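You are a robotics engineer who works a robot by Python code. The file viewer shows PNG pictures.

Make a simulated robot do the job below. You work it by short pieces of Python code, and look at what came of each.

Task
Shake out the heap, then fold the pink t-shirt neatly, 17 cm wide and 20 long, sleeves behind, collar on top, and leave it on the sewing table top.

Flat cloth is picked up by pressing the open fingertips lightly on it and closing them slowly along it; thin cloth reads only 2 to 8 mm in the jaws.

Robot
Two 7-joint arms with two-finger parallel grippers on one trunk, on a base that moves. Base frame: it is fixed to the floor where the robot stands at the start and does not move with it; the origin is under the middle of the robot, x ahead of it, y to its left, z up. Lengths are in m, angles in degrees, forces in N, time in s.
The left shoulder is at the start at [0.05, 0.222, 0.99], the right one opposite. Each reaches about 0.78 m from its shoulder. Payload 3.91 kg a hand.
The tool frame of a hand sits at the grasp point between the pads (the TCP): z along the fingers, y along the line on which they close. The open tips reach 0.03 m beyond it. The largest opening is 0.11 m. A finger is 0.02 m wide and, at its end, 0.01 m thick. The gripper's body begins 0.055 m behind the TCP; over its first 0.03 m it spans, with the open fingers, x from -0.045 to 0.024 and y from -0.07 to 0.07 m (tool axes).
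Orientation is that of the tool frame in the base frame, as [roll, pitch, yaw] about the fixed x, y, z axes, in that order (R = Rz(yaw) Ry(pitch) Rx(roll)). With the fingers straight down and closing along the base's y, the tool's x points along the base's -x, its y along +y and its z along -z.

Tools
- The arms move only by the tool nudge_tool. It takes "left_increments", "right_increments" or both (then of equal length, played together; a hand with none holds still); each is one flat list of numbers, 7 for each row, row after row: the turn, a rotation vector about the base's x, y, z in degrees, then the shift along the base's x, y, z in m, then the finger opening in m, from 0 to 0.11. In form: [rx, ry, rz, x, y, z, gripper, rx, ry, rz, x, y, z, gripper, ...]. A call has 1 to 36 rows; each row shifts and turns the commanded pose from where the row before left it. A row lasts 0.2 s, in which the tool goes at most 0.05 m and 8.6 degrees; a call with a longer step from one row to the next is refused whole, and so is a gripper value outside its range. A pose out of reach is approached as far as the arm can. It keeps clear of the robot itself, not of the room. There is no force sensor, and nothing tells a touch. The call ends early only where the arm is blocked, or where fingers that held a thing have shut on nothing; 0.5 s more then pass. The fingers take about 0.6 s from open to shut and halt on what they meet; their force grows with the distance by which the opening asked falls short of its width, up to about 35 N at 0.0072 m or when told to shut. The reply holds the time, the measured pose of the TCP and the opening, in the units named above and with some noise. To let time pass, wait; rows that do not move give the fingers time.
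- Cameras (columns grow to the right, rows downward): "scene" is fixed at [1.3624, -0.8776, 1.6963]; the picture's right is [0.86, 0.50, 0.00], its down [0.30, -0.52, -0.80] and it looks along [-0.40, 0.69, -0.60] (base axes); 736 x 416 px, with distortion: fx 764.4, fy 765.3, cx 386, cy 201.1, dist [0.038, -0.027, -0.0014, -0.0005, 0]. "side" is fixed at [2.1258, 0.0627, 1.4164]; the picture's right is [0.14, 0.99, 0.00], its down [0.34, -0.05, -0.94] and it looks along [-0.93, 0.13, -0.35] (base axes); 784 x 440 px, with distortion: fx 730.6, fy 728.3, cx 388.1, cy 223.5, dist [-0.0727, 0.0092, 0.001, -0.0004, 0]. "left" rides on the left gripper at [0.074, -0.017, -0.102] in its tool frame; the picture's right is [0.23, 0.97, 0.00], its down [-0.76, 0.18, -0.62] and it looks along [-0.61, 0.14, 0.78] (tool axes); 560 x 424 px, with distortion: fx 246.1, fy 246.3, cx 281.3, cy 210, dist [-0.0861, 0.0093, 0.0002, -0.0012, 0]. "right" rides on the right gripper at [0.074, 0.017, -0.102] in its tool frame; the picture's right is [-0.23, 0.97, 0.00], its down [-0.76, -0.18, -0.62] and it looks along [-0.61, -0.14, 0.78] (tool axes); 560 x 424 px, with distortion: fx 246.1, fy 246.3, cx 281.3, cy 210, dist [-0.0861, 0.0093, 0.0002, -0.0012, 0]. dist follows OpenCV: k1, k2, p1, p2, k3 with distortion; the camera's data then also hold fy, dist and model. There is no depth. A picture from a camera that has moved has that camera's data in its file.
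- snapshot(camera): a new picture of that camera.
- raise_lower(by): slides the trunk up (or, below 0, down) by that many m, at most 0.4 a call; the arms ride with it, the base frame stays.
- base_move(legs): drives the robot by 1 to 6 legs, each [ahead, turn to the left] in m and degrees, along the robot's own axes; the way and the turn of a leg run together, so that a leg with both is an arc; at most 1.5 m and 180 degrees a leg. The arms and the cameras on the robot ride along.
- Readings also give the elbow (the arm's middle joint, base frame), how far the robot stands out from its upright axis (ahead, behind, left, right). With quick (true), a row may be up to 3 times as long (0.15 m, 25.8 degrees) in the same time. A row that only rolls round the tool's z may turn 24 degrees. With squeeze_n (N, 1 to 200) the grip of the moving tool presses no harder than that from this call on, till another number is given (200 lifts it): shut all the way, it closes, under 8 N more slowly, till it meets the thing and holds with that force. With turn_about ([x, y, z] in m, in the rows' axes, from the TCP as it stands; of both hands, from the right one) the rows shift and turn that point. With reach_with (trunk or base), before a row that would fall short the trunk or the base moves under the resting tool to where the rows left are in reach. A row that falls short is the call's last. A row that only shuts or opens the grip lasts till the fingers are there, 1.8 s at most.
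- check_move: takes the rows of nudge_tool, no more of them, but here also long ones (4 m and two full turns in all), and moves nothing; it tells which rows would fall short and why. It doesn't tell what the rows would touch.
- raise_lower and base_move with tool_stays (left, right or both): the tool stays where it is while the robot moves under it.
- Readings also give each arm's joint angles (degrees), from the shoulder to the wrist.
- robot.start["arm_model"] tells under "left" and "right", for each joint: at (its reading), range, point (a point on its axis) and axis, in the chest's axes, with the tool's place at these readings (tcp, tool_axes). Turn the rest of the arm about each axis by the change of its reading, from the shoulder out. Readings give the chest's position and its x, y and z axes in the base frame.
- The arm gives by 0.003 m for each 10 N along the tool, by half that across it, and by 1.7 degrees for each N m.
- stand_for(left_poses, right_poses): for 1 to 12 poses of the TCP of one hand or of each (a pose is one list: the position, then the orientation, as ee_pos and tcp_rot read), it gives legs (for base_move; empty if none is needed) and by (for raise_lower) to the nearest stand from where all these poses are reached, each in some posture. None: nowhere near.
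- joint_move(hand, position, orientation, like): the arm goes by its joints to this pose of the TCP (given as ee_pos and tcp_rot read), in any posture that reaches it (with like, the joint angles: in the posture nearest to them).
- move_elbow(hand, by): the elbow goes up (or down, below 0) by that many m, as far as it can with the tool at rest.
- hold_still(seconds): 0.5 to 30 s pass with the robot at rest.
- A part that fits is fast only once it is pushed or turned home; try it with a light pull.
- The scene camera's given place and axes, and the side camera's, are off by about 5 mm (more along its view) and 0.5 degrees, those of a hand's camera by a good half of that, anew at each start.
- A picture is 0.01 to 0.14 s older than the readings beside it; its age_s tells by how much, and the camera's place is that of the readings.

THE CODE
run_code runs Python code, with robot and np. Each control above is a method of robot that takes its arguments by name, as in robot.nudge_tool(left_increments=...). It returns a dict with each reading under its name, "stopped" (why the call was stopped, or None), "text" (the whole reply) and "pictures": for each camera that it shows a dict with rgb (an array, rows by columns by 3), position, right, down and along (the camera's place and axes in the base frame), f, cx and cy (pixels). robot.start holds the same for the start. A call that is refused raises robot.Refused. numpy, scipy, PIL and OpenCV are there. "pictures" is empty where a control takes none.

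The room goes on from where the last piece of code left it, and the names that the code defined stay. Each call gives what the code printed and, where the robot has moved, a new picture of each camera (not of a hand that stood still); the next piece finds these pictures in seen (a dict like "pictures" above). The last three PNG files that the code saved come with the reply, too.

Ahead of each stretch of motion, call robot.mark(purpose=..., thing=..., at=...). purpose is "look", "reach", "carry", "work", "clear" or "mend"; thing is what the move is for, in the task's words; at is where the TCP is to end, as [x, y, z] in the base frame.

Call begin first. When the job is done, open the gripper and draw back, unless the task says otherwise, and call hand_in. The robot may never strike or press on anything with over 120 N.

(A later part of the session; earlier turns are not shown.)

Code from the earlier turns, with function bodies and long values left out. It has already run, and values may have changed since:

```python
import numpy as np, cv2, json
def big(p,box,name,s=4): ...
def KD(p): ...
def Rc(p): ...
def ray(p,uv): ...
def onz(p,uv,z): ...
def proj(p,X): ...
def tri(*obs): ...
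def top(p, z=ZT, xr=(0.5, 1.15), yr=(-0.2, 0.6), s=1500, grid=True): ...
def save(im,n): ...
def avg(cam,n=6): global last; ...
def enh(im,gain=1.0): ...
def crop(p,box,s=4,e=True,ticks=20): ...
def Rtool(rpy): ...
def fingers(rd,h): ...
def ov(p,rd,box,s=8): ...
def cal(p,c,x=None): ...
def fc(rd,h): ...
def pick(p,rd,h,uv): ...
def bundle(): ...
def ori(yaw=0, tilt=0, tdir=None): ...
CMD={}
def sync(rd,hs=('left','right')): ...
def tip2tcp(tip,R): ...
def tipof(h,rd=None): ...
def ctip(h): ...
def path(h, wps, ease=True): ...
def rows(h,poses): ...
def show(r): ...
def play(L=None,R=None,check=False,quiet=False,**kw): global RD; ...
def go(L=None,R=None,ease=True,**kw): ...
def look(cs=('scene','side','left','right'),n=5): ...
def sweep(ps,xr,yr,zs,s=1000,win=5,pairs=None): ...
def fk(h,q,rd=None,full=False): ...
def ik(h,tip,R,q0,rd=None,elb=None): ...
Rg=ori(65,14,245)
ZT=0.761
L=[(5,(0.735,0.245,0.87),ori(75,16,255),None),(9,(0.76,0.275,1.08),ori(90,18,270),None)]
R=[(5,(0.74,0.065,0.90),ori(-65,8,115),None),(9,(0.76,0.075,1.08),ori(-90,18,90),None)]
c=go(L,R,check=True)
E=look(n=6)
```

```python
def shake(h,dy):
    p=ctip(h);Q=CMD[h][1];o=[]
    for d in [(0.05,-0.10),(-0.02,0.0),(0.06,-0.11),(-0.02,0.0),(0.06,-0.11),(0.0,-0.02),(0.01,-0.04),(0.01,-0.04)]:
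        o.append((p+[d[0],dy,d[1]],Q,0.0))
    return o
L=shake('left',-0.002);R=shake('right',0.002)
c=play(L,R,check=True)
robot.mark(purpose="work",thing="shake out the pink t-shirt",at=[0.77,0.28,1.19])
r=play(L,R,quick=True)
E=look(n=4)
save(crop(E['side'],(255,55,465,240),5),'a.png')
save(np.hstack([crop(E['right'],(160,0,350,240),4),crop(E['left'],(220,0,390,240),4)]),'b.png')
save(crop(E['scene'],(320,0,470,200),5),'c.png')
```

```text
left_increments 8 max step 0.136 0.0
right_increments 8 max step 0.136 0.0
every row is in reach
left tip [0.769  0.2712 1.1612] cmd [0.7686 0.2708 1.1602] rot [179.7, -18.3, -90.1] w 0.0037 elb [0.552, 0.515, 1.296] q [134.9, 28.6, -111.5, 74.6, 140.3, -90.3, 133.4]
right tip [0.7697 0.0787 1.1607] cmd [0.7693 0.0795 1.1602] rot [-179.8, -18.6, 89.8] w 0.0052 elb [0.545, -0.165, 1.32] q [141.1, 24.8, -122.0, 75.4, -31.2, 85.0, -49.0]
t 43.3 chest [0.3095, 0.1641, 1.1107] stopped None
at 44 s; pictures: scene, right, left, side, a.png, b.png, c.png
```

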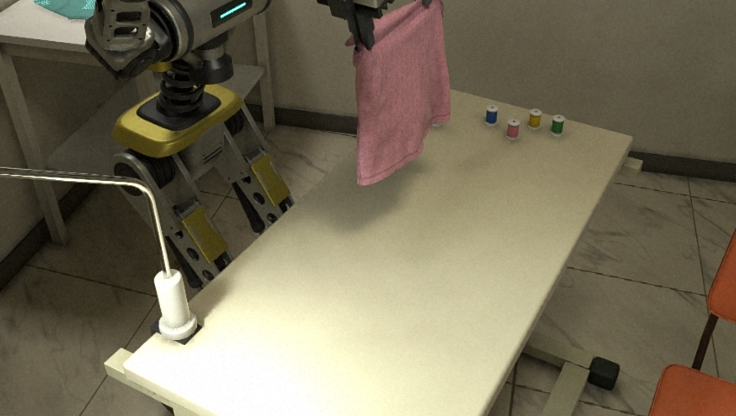

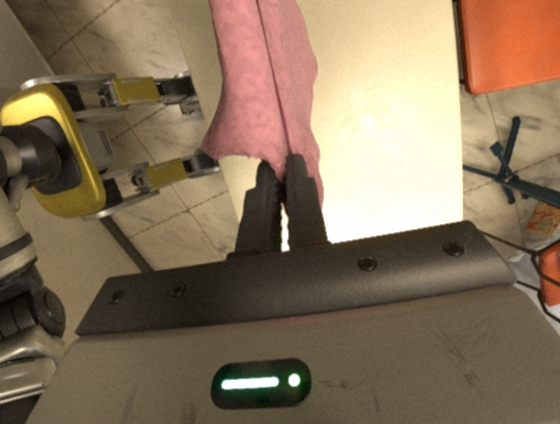

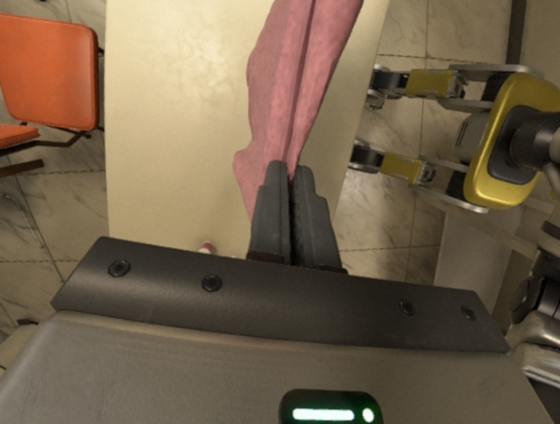

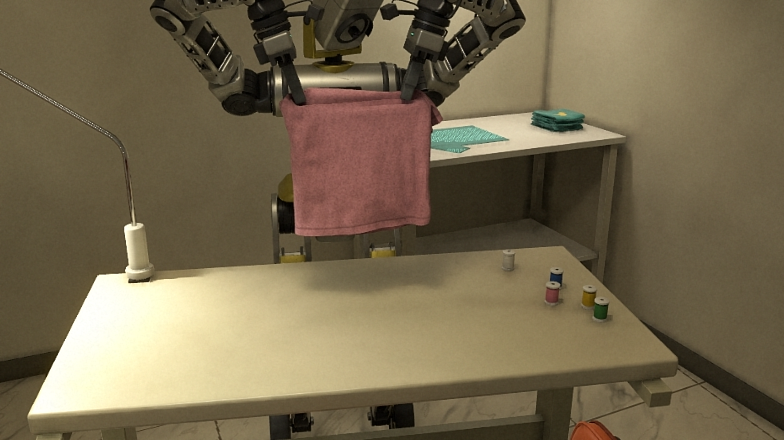

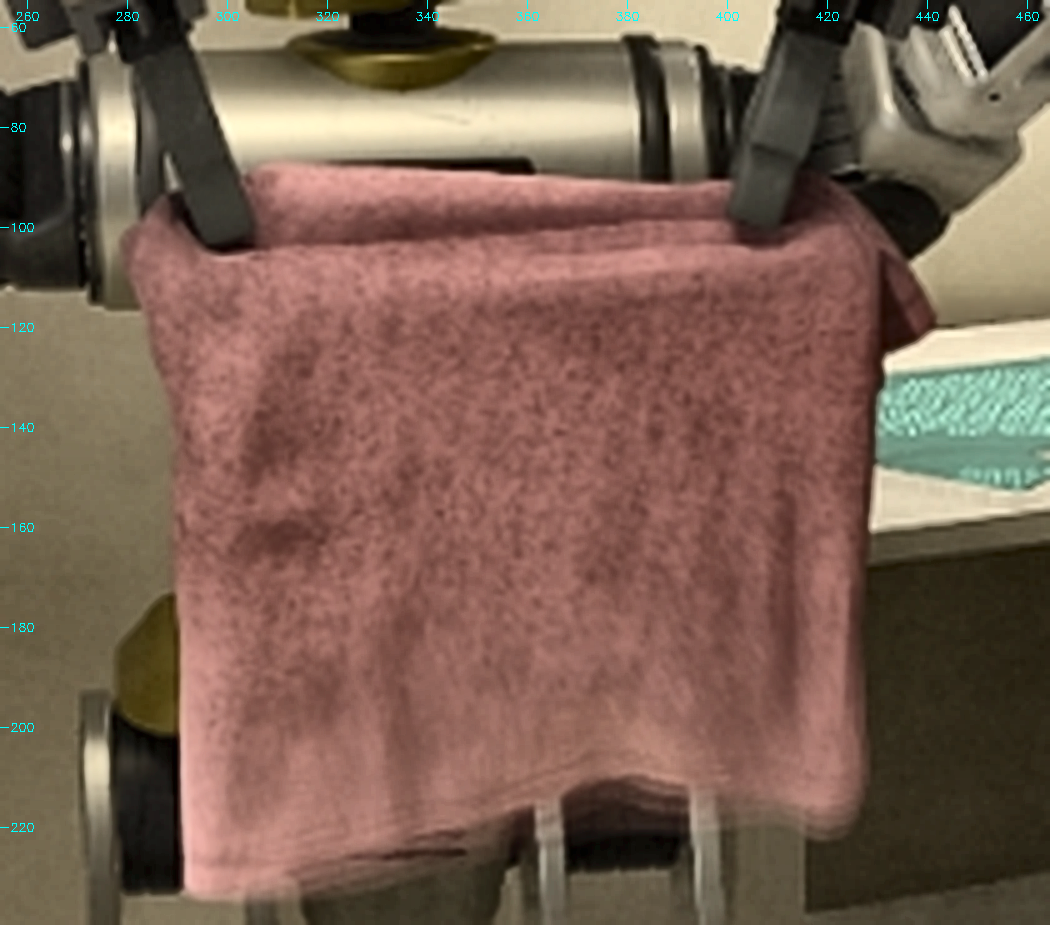

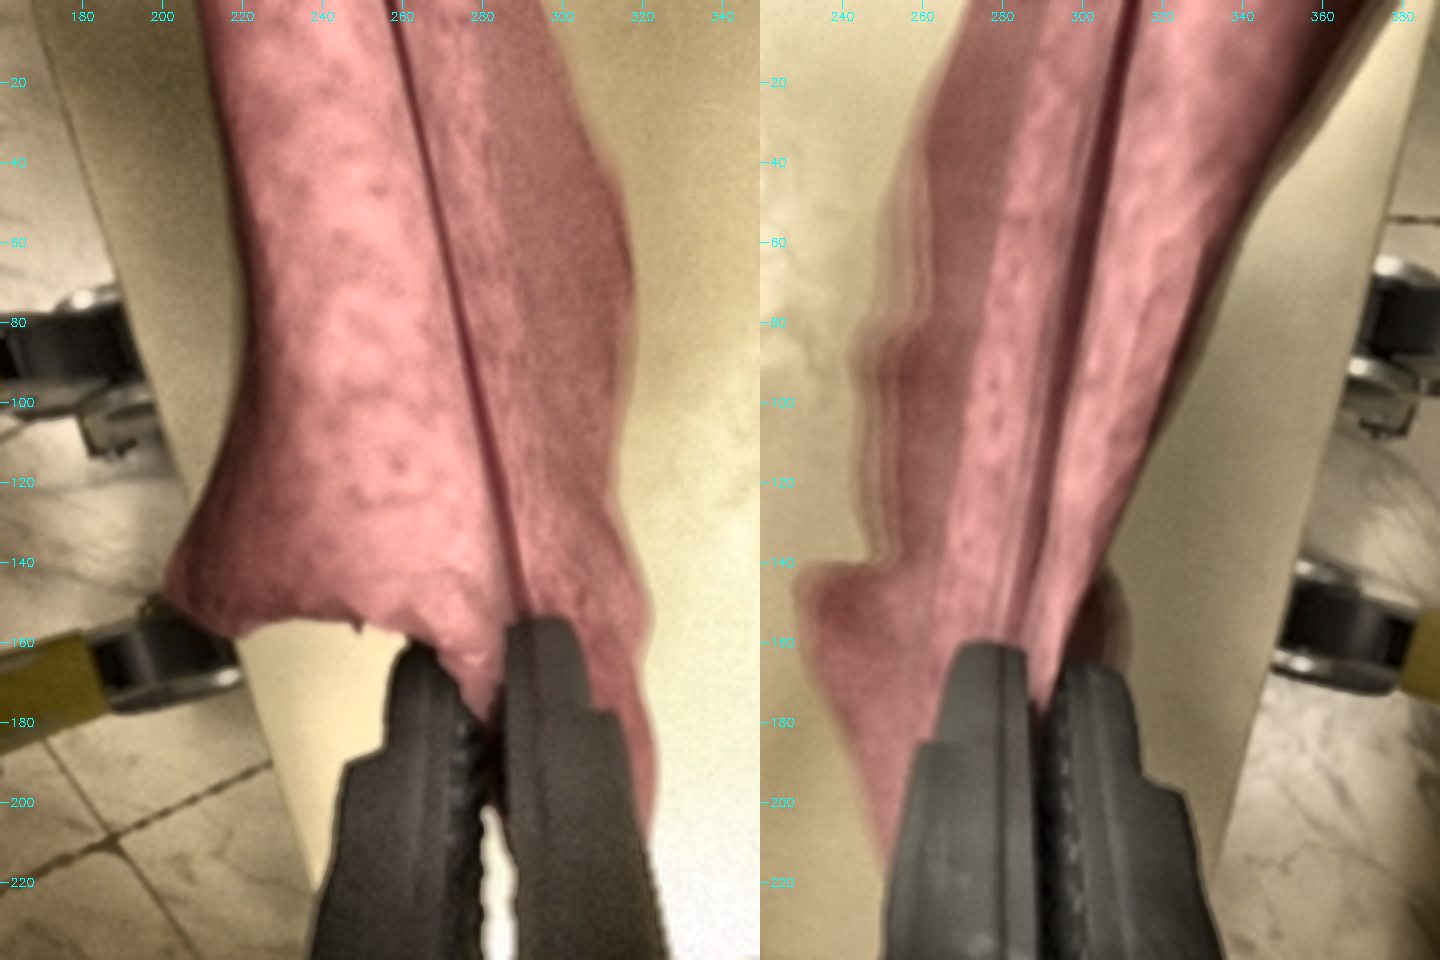

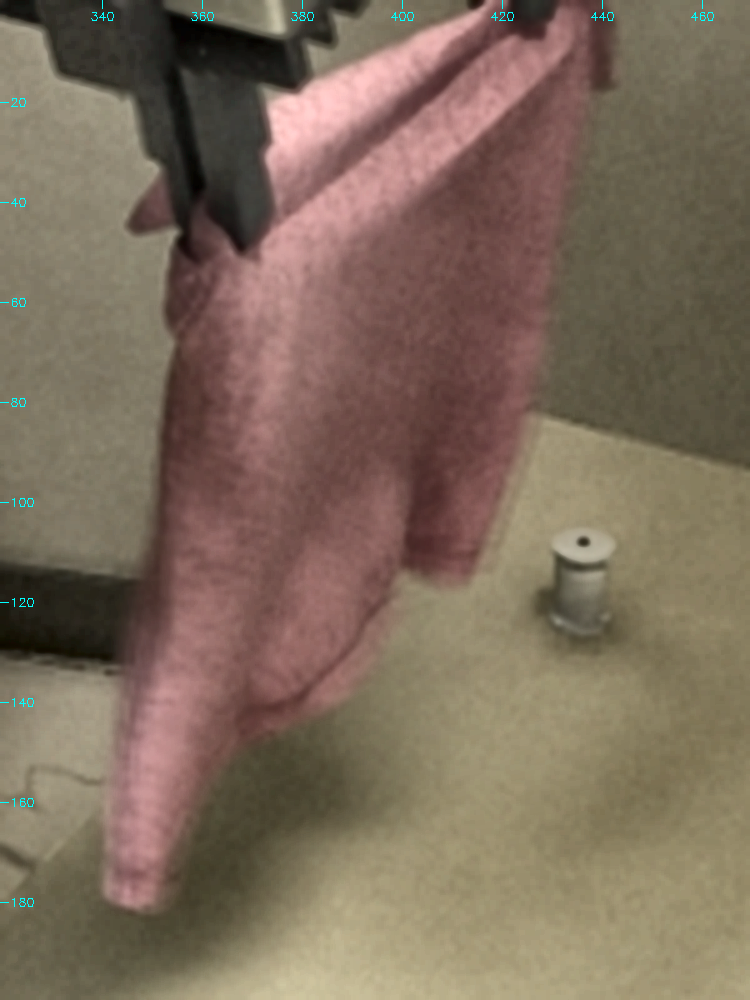

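```python
yl,yr_=ctip('left')[1],ctip('right')[1]
def lay(y): return [(6,(0.685,y,1.02),None,None),(4,(0.745,y,0.935),None,None),(5,(0.84,y,0.83),None,None),(4,(0.895,y,0.782),None,None)]
L,R=lay(yl),lay(yr_)
c=go(L,R,check=True)
if 'every row is in reach' in c['text']:
    robot.mark(purpose="carry",thing="pink t-shirt, lay it out on the table",at=[0.895,0.28,0.81])
    go(L,R)
    E=look(n=3)
    save(np.vstack([crop(E['scene'],(290,140,500,280),5),crop(E['side'],(255,225,465,335),5)]),'a.png')
```

```text
left_increments 19 max step 0.033 0.0
right_increments 19 max step 0.033 0.0
every row is in reach
left tip [0.8954 0.2711 0.783 ] cmd [0.895  0.2708 0.782 ] rot [179.6, -18.4, -90.0] w 0.0037 elb [0.648, 0.448, 1.091] q [88.1, 14.7, -118.0, 45.9, 128.2, -61.6, 109.3]
right tip [0.8953 0.079  0.7832] cmd [0.895  0.0795 0.782 ] rot [-179.7, -18.7, 89.7] w 0.0056 elb [0.654, -0.112, 1.093] q [88.6, 14.4, -118.6, 47.7, -51.9, 59.8, -67.6]
t 50.8 chest [0.309, 0.1641, 1.1101] stopped None
at 51 s; pictures: scene, right, left, side, a.png
```

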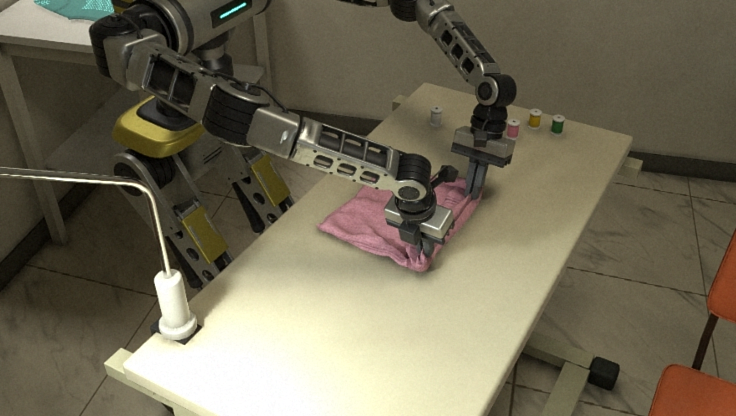

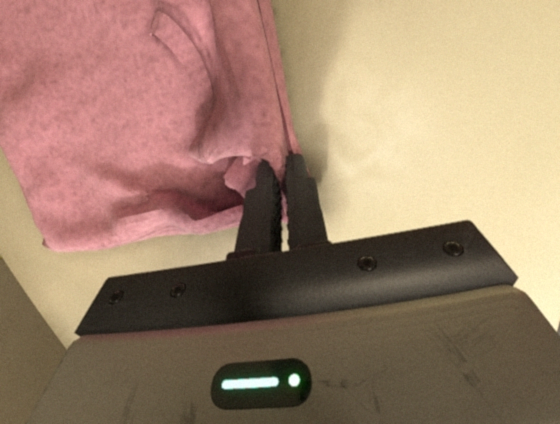

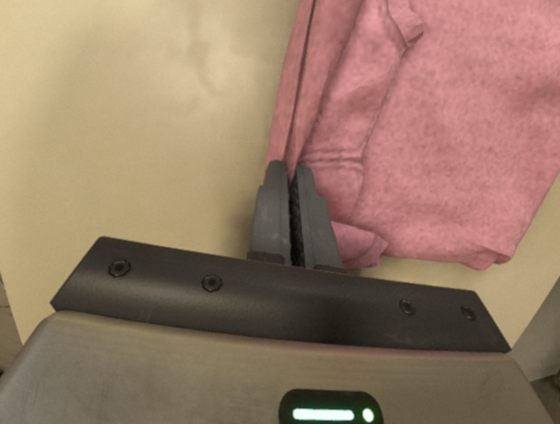

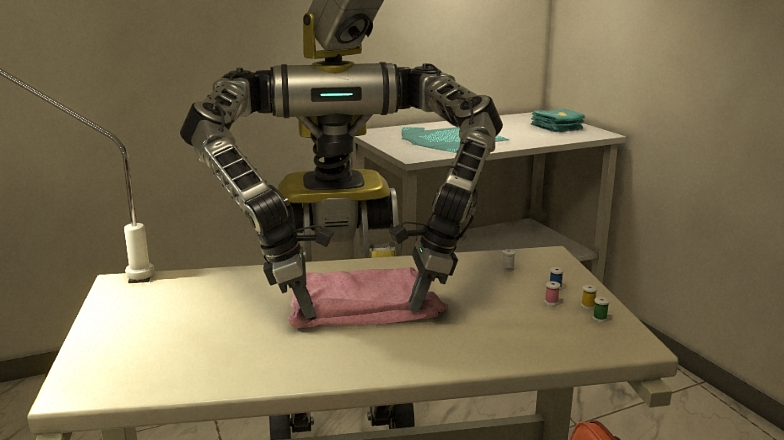

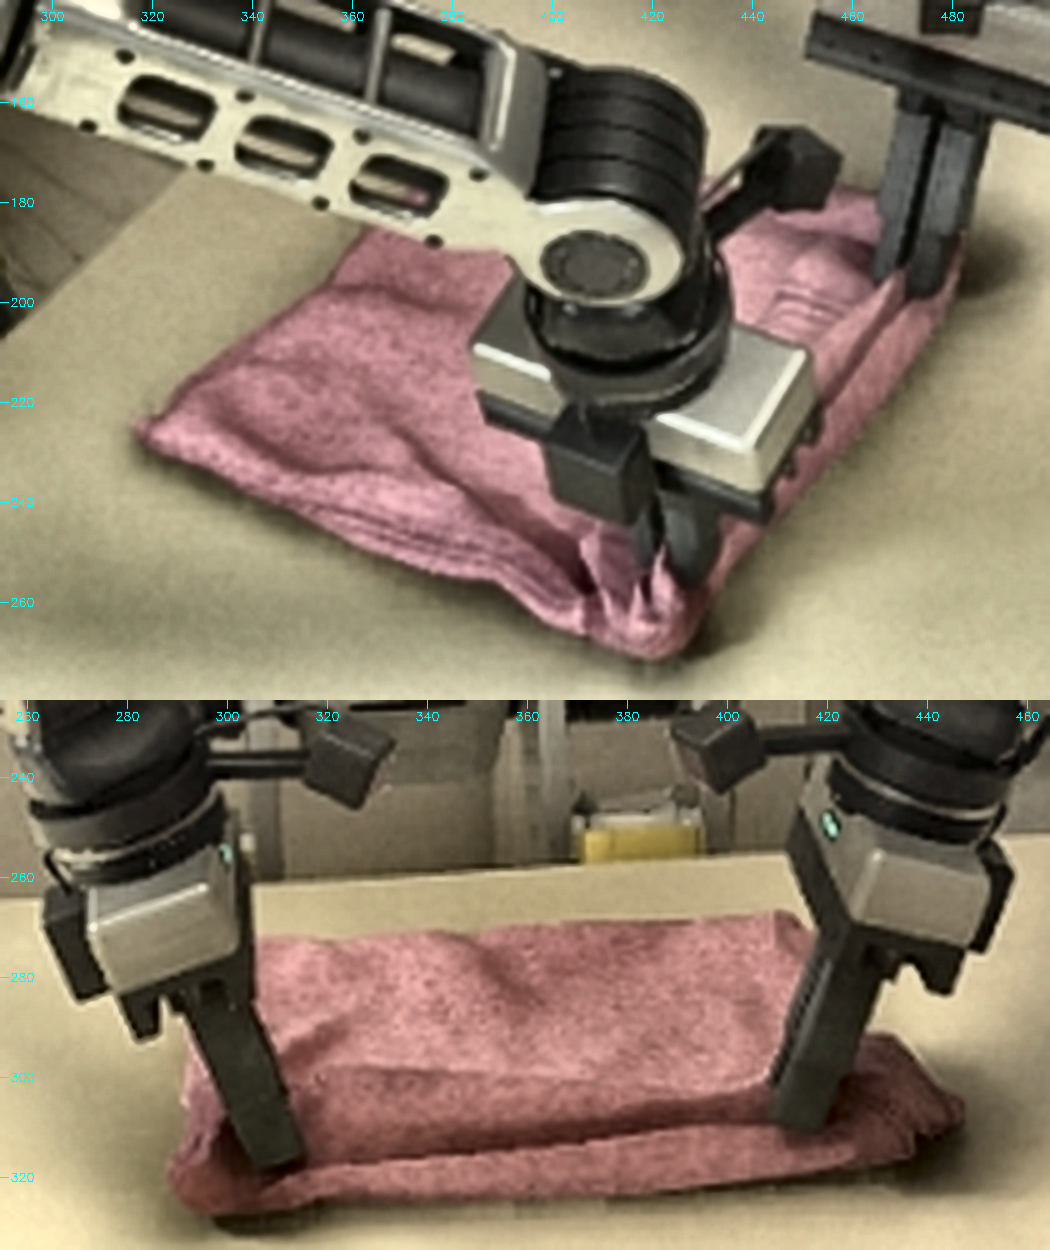

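```python
robot.mark(purpose="clear",thing="pink t-shirt",at=[0.85,0.28,0.93])
play([(ctip('left'),CMD['left'][1],0.035)],[(ctip('right'),CMD['right'][1],0.035)],quiet=True)
go([(2,(0.895,0.275,0.815),None,None),(4,(0.85,0.285,0.90),None,0.05)],[(2,(0.895,0.075,0.815),None,None),(4,(0.85,0.06,0.90),None,0.05)])
E=look(n=4)
save(np.hstack([enh(top(E[c],0.772,(0.6,0.98),(-0.02,0.38),1800)) for c in ('left','right')]),'a.png')
save(np.vstack([crop(E['scene'],(290,150,500,290),5),crop(E['side'],(255,245,465,335),5)]),'b.png')
```

```text
left tip [0.8511 0.2877 0.9004] cmd [0.85  0.285 0.9  ] rot [179.8, -17.9, -89.9] w 0.0503 elb [0.619, 0.512, 1.177] q [106.2, 27.7, -118.7, 72.5, 126.3, -64.9, 122.5]
right tip [0.8502 0.0574 0.9004] cmd [0.85 0.06 0.9 ] rot [179.9, -18.0, 89.7] w 0.0503 elb [0.625, -0.177, 1.184] q [107.8, 27.4, -120.9, 74.6, -52.7, 62.4, -55.2]
t 53.3 chest [0.3093, 0.1641, 1.1104] stopped None
at 53 s; pictures: scene, right, left, side, a.png, b.png
```

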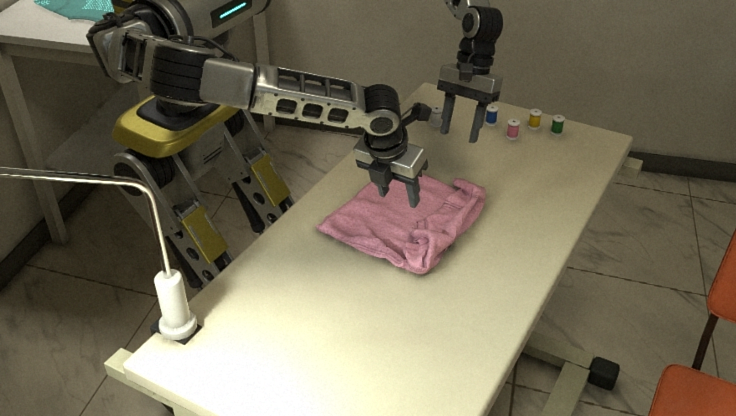

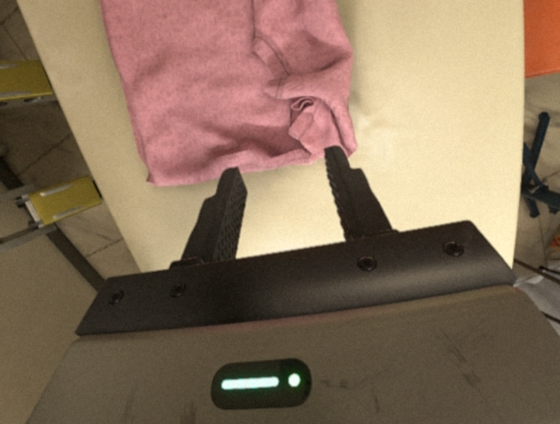

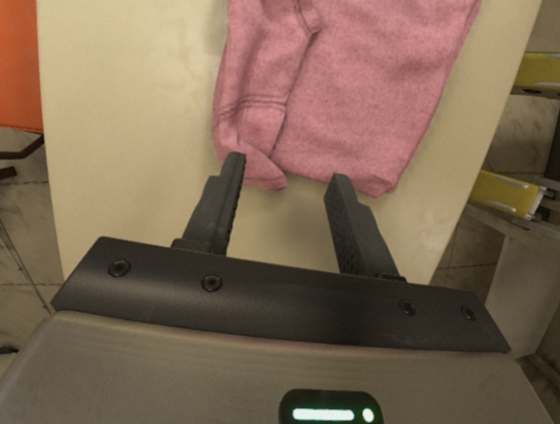

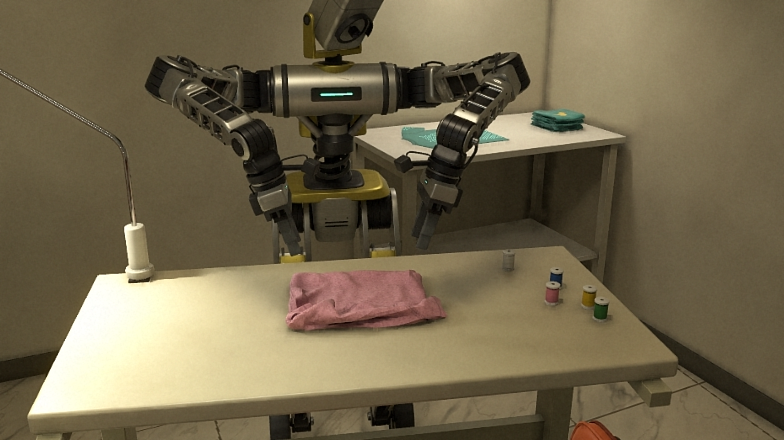

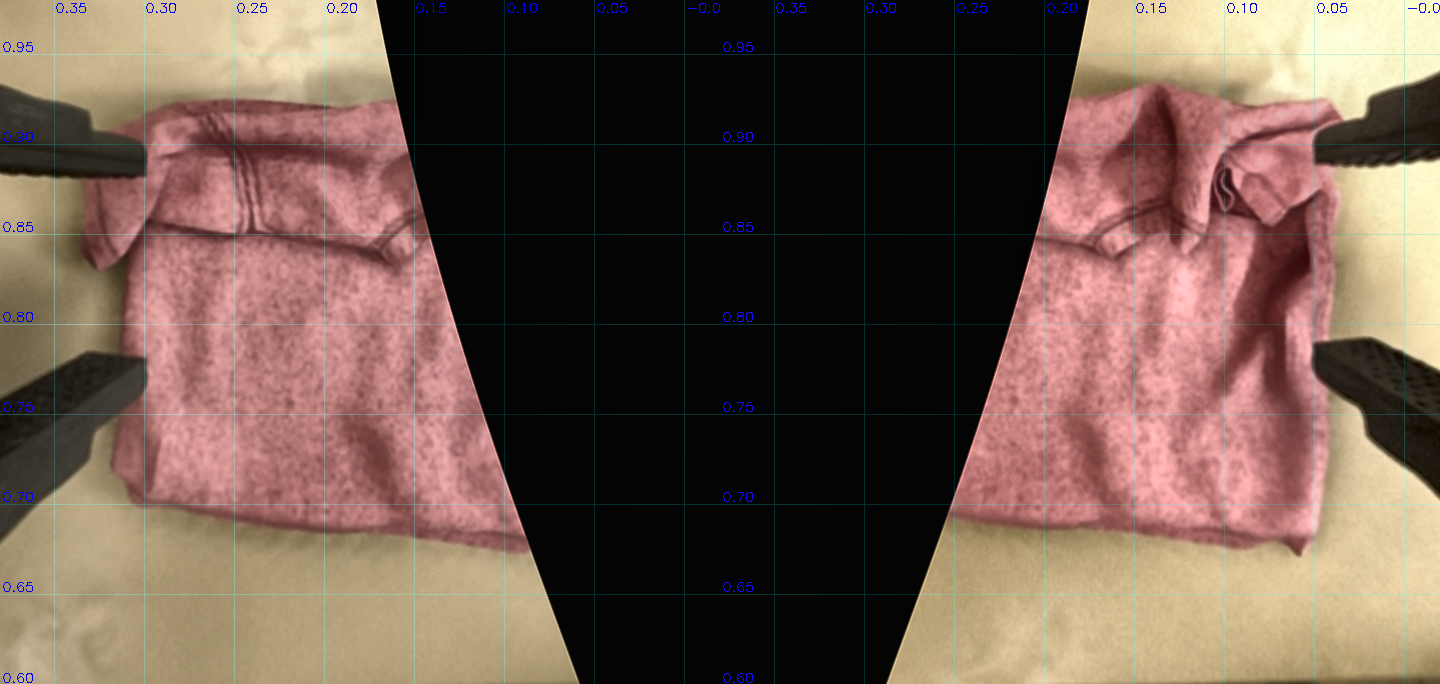

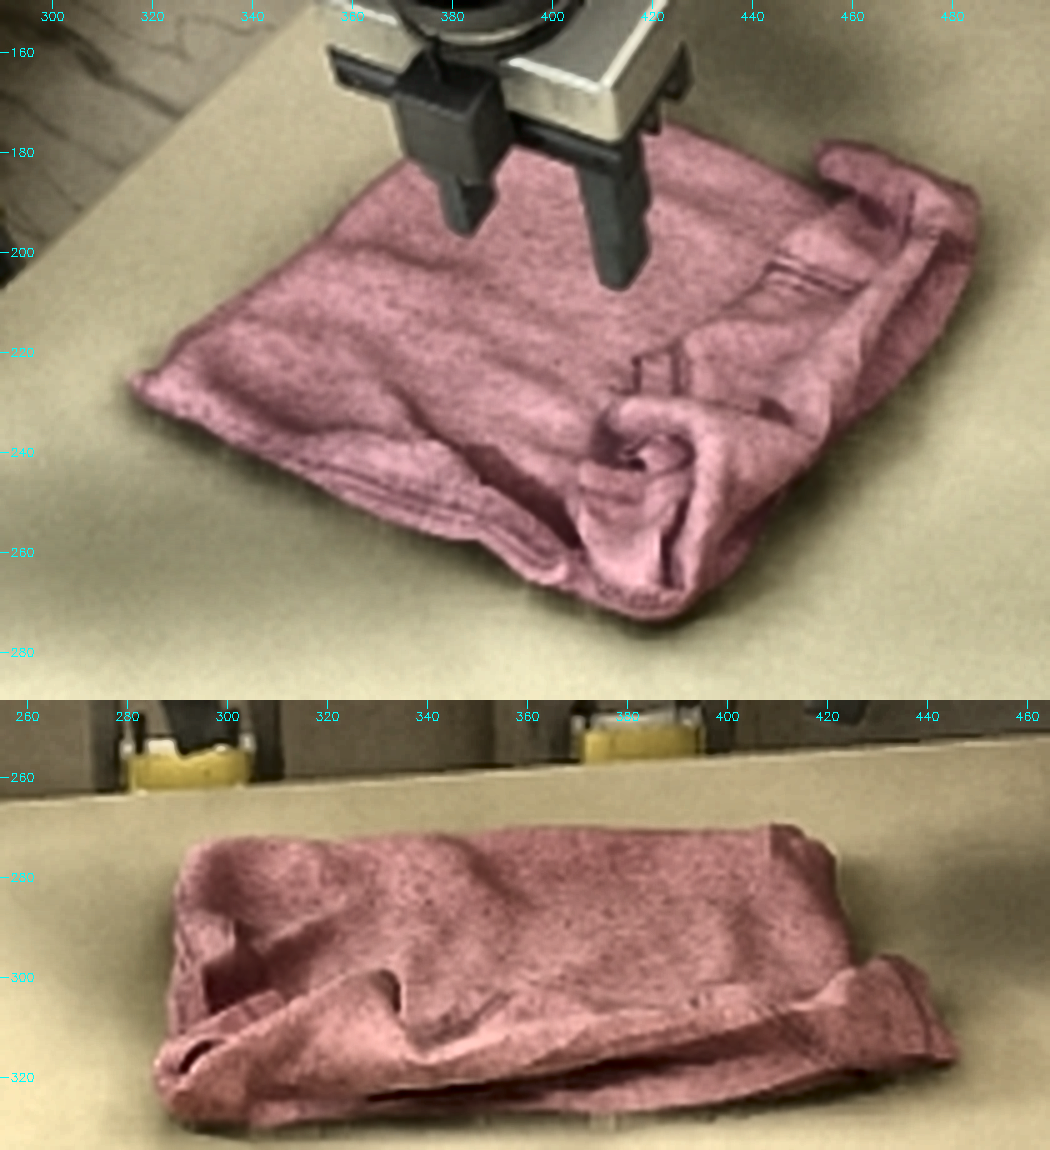

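```python
E=look(n=8)
save(crop(E['right'],(230,0,380,180),7),'a.png')
save(crop(E['left'],(195,0,345,200),6),'b.png')
save(np.vstack([crop(E['scene'],(385,210,465,280),11),crop(E['side'],(280,290,360,335),11)]),'c.png')
```

```text
at 53 s; pictures: a.png, b.png, c.png
```

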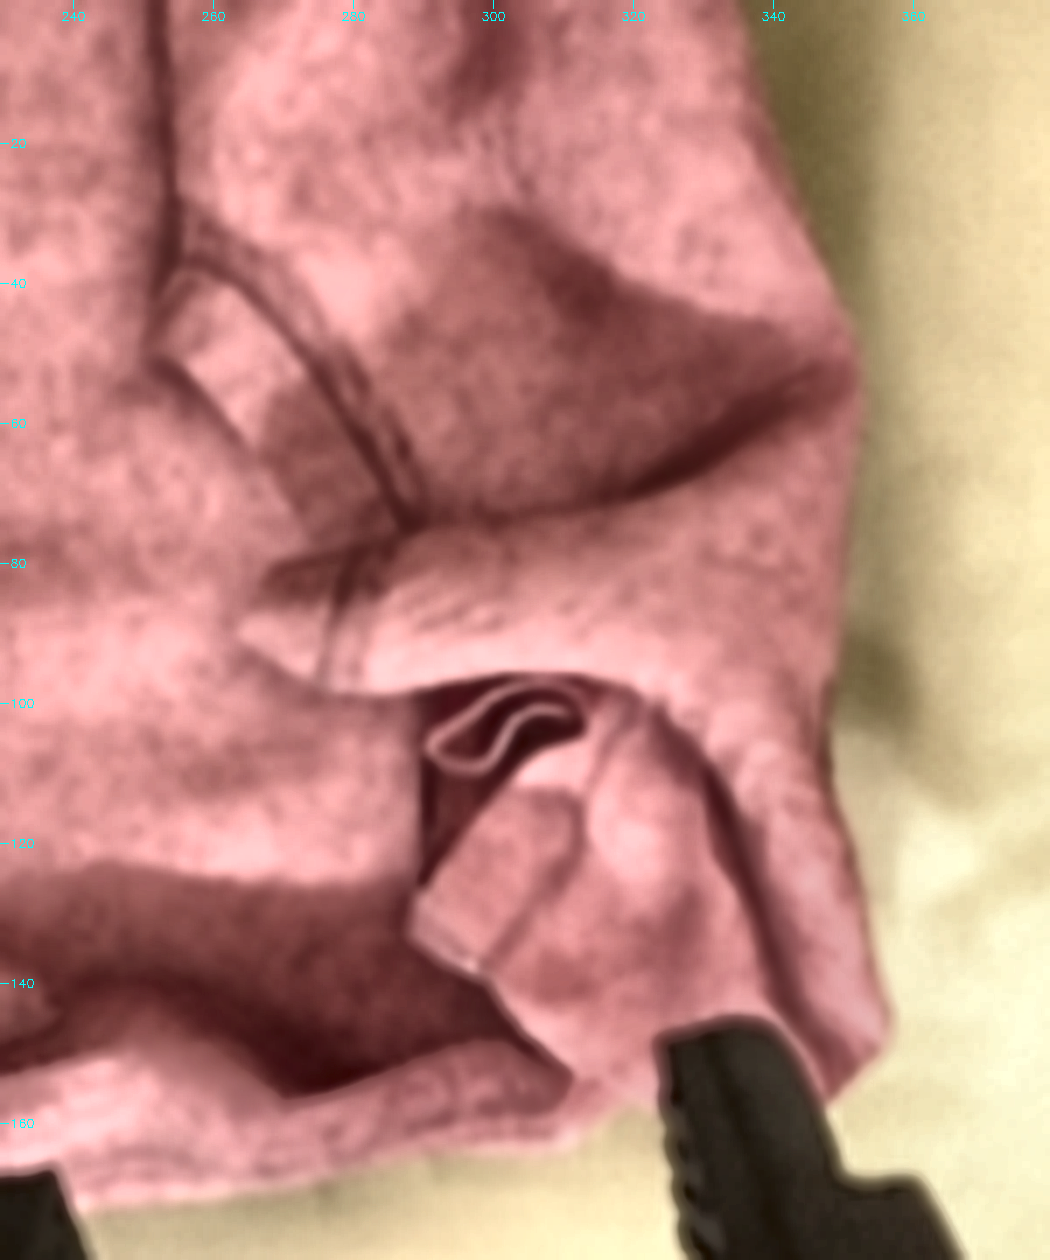

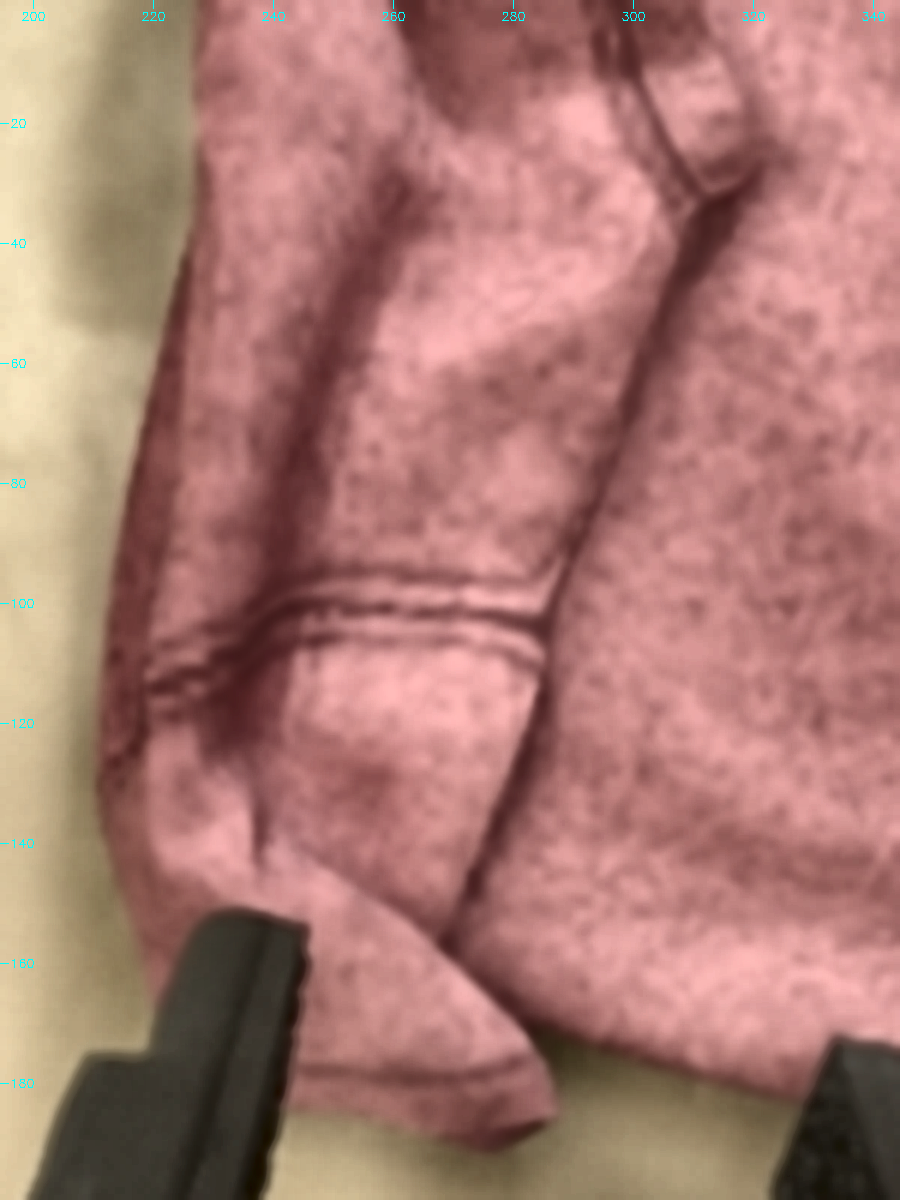

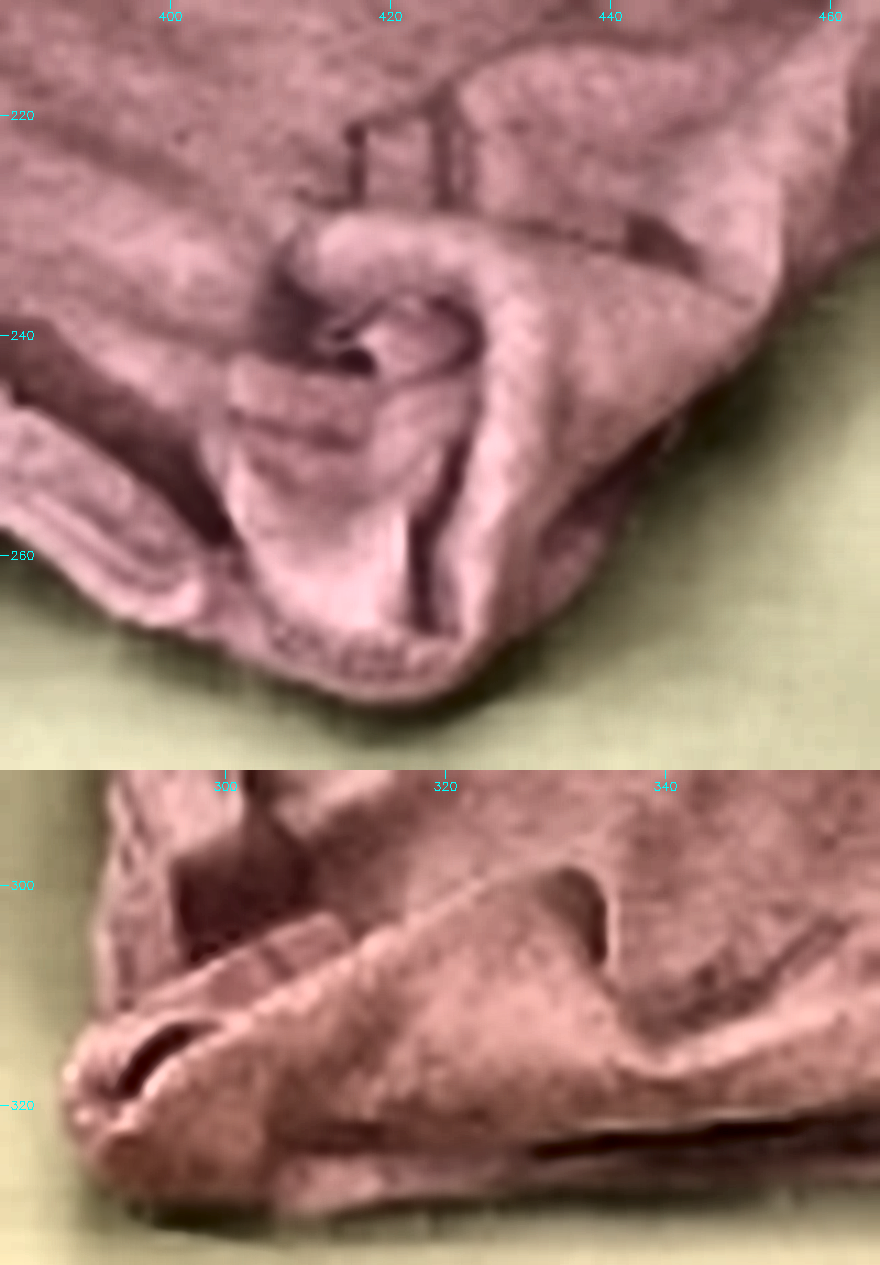

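```python
def pix(p,uv,z): return onz(p,uv,z).round(4)
print('collar corner',tri((E['right'],(264,90)),(E['scene'],(412,232)),(E['side'],(331,299))))
print('cuff corner',tri((E['right'],(288,132)),(E['scene'],(405.5,242.5)),(E['side'],(309,303))))
print('bend',tri((E['right'],(320,96)),(E['scene'],(428,235))))
print('far corner',tri((E['right'],(350,152)),(E['scene'],(425,267)),(E['side'],(289,320))))
print('slot',tri((E['right'],(334,118)),(E['scene'],(425.5,250))))
print('L collar',tri((E['right'],(251,50)),(E['left'],(319,27)),(E['scene'],(417,221.5))))
print('L armhole',tri((E['left'],(286,103)),(E['scene'],(443,202))))
xr=(0.82,0.95);yr=(0.02,0.18)
H,Cf=sweep([E['right'],E['scene'],E['side']],xr,yr,np.arange(0.76,0.82,0.002),win=4)
print('     ',' '.join('%3d'%round(100*(yr[1]-j/1000)) for j in range(0,H.shape[1],10)))
for i in range(0,H.shape[0],10): print('%.2f '%(xr[1]-i/1000),' '.join('%3d'%round((H[i,j]-ZT)*1000) if Cf[i,j]>0.6 else '  .' for j in range(0,H.shape[1],10)))
save(enh(top(E['right'],0.795,xr,yr,6000)),'a.png')
```

```text
collar corner (array([0.8424, 0.1198, 0.7822]), [array([2. , 0.4]), array([-1.1, -2.4]), array([-0.2,  1.8])])
cuff corner (array([0.8552, 0.0764, 0.7868]), [array([-0.5, -1. ]), array([0.2, 0.2]), array([-0.6, -0.1])])
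bend (array([0.8904, 0.1003, 0.8033]), [array([-1.6,  1.5]), array([ 1.1, -0.1])])
far corner (array([0.915 , 0.0399, 0.7831]), [array([0. , 1.3]), array([ 0. , -0.3]), array([0.6, 0.3])])
slot (array([0.9001, 0.0771, 0.7887]), [array([-2.9,  2.6]), array([ 2. , -0.1])])
L collar (array([0.8348, 0.1617, 0.7701]), [array([-0.7,  0.9]), array([0.2, 0.1]), array([ 0.7, -0. ])])
L armhole (array([0.8509, 0.2391, 0.7736]), [array([ 0.3, -0. ]), array([0.2, 0. ])])
       18  17  16  15  14  13  12  11  10   9   8   7   6   5   4   3
0.95    .   .   .   .   .   .   .   .   .   .   .   .   .   .   .   .
0.94    .   .   .   .   .   .   .   .   .   .   .   .   .   .   .   .
0.93    .  19  19   .   .   .   .   .   .   .   .   .   .   .   .   .
0.92   25  23   .  31  47  31  31   .   .   3  17  23   .  27   .   .
0.91   11  19  -1  19  53  35  37   .   .   .  51  39  -1  43   .   .
0.90   -1  25  11  17  25   .  -1   .   .   .  11  51  39   5   .   .
0.89   17  39  15  29   .   .  -1  -1  47   .   .   .   .   .   .   .
0.88    5  27   .  21   .   .   .   .   .  37   .  35   .  11   .   .
0.87    1  23   5   5  33   3   .  49   .  23  57   .  11  11   .   .
0.86    3   .  11   9   .   .  31  35   .  53  27  27   3  11  25   .
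0.85    3  15   .   .  57   .   .  15   1   .   .   3   .  39  13   .
0.84    .   .  13   .   5   .   .  35   .   .   .   .  19  19   .   .
0.83    9  11   .   1   .  39   .   .  39  25  37  37  -1  23   .   .
at 53 s; pictures: a.png
```

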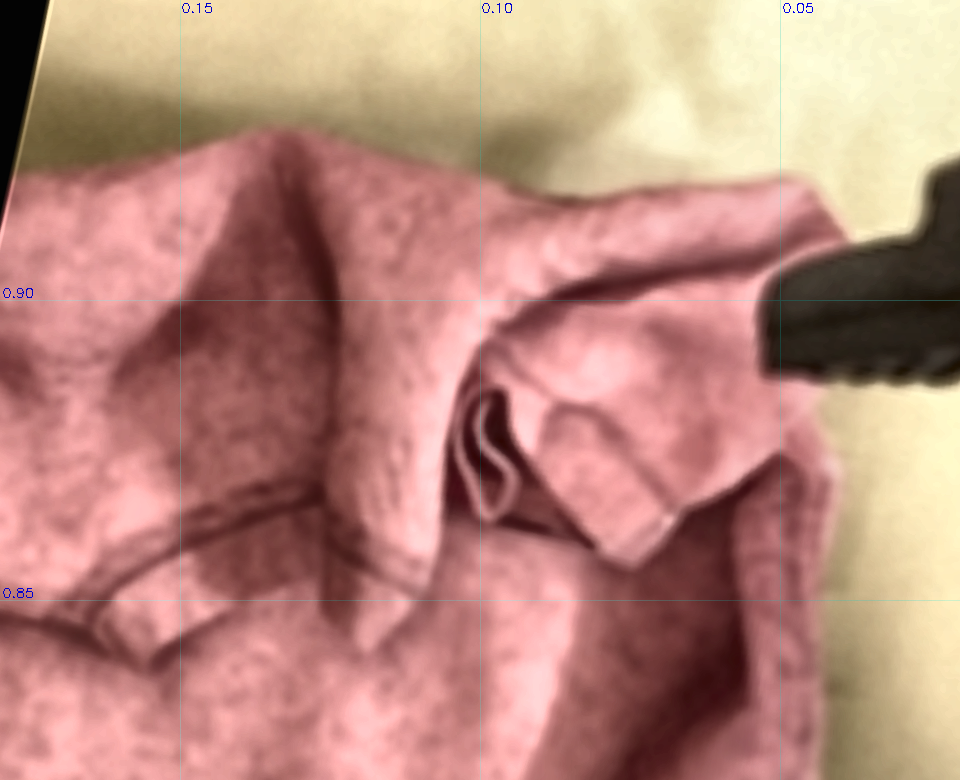

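```python
L=[(4,(0.856,0.242,0.81),ori(90,10,270),0.036),(3,(0.856,0.238,0.7695),None,None)]
R=[(4,(0.868,0.072,0.82),ori(-90,14,90),0.036),(3,(0.868,0.078,0.775),None,None)]
c=go(L,R,check=True)
if 'every row is in reach' in c['text']:
    robot.mark(purpose="reach",thing="pink t-shirt, left shoulder and right cuff",at=[0.856,0.243,0.80])
    go(L,R)
    F=look(('left','right'),3)
    save(np.hstack([crop(F['right'],(190,70,380,240),4),crop(F['left'],(200,70,390,240),4)]),'a.png')
```

```text
left_increments 7 max step 0.03 2.0
right_increments 7 max step 0.025 1.2
every row is in reach
left tip [0.8569 0.2398 0.7697] cmd [0.856  0.238  0.7695] rot [180.0, -9.7, -89.9] w 0.0363 elb [0.652, 0.433, 1.116] q [93.2, 11.6, -125.8, 60.2, 121.0, -55.7, 127.0]
right tip [0.8683 0.0748 0.7752] cmd [0.868 0.078 0.775] rot [179.8, -13.1, 90.0] w 0.0363 elb [0.653, -0.122, 1.115] q [93.1, 16.1, -124.9, 60.0, -56.2, 55.0, -58.1]
t 55.1 chest [0.3091, 0.1641, 1.1105] stopped None
at 55 s; pictures: scene, right, left, side, a.png
```

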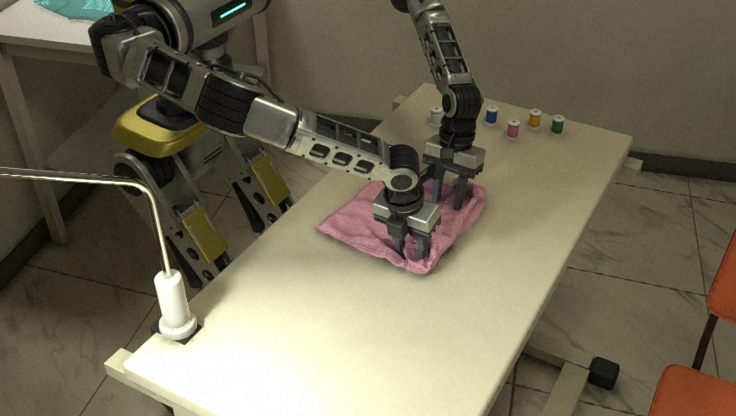

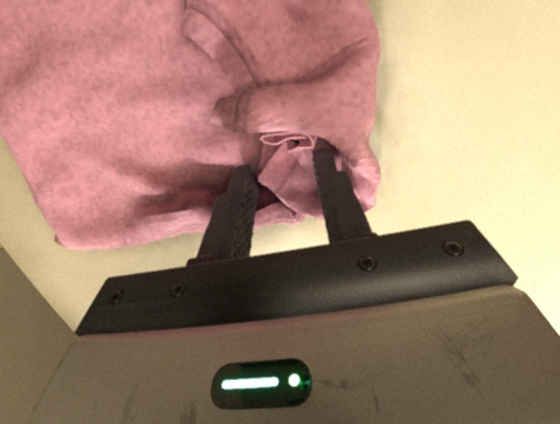

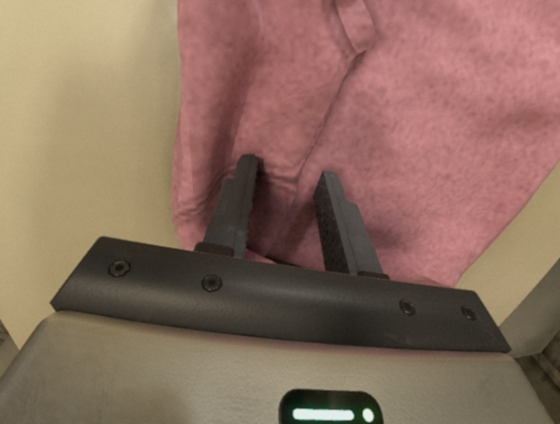

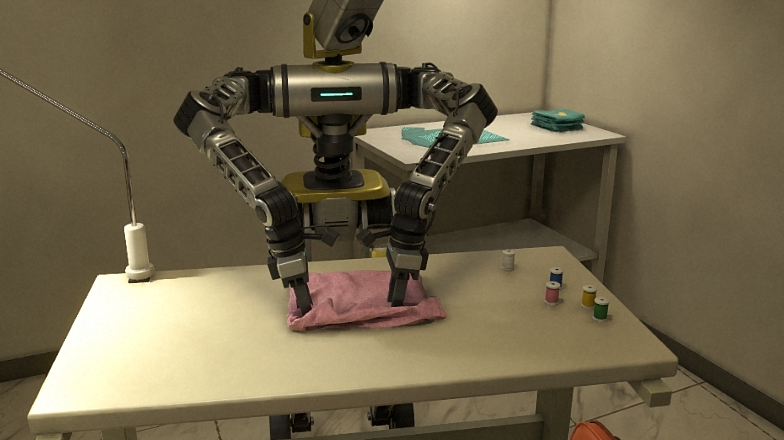

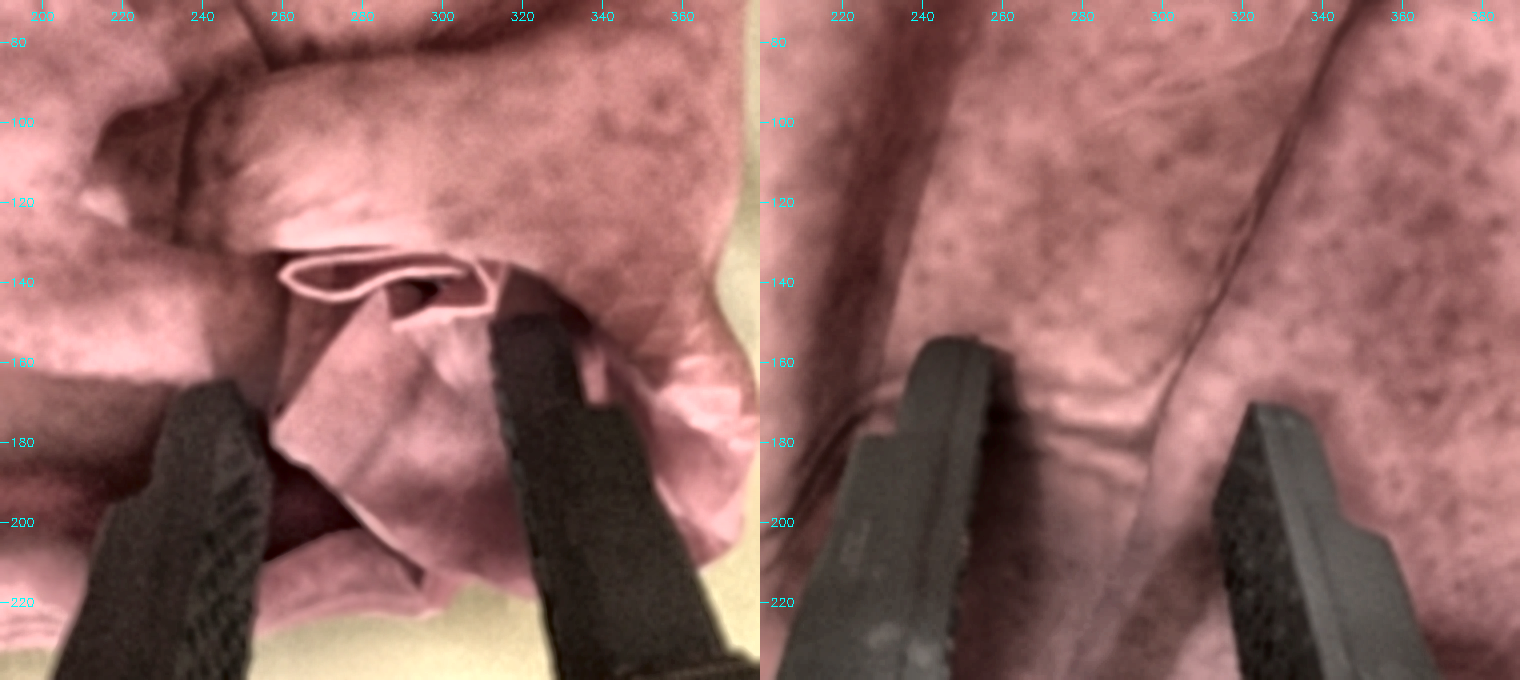

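```python
robot.mark(purpose="work",thing="pink t-shirt, draw out the right sleeve",at=[0.87,-0.02,0.84])
go([(5,ctip('left')+[-0.015,0,0],None,0.0),(1,None,None,0.0)],[(5,ctip('right')+[-0.008,0,0],None,0.0),(1,None,None,0.0)],ease=False)
go([(4,ctip('left')+[0,0.004,0.035],None,None)],[(4,(0.86,0.055,0.815),ori(-65,10,90),None)])
F=look(n=3)
save(np.vstack([crop(F['scene'],(290,150,500,290),5),crop(F['side'],(255,245,465,335),5)]),'b.png')
```

```text
left tip [0.8413 0.2405 0.7698] cmd [0.841  0.238  0.7695] rot [180.0, -9.7, -89.9] w 0.0 elb [0.649, 0.447, 1.1211] q [94.0, 14.2, -125.0, 66.4, 117.4, -54.3, 131.1]
right tip [0.8612 0.0751 0.7751] cmd [0.86  0.078 0.775] rot [179.6, -13.1, 90.0] w 0.0044 elb [0.651, -0.127, 1.119] q [93.8, 17.1, -125.5, 63.1, -57.1, 53.5, -56.3]
t 56.6 chest [0.3091, 0.1641, 1.1116] stopped None
left tip [0.8417 0.2444 0.8053] cmd [0.841  0.242  0.8045] rot [180.0, -9.8, -89.9] w 0.0 elb [0.645, 0.4569, 1.141] q [98.0, 16.3, -123.4, 69.5, 117.8, -57.5, 132.1]
right tip [0.86   0.0522 0.8154] cmd [0.86  0.055 0.815] rot [175.4, -8.4, 115.3] w 0.0044 elb [0.645, -0.145, 1.143] q [98.5, 20.8, -123.0, 67.9, -61.9, 59.6, -77.6]
t 57.8 chest [0.3091, 0.1641, 1.1115] stopped None
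at 58 s; pictures: scene, right, left, side, b.png
```

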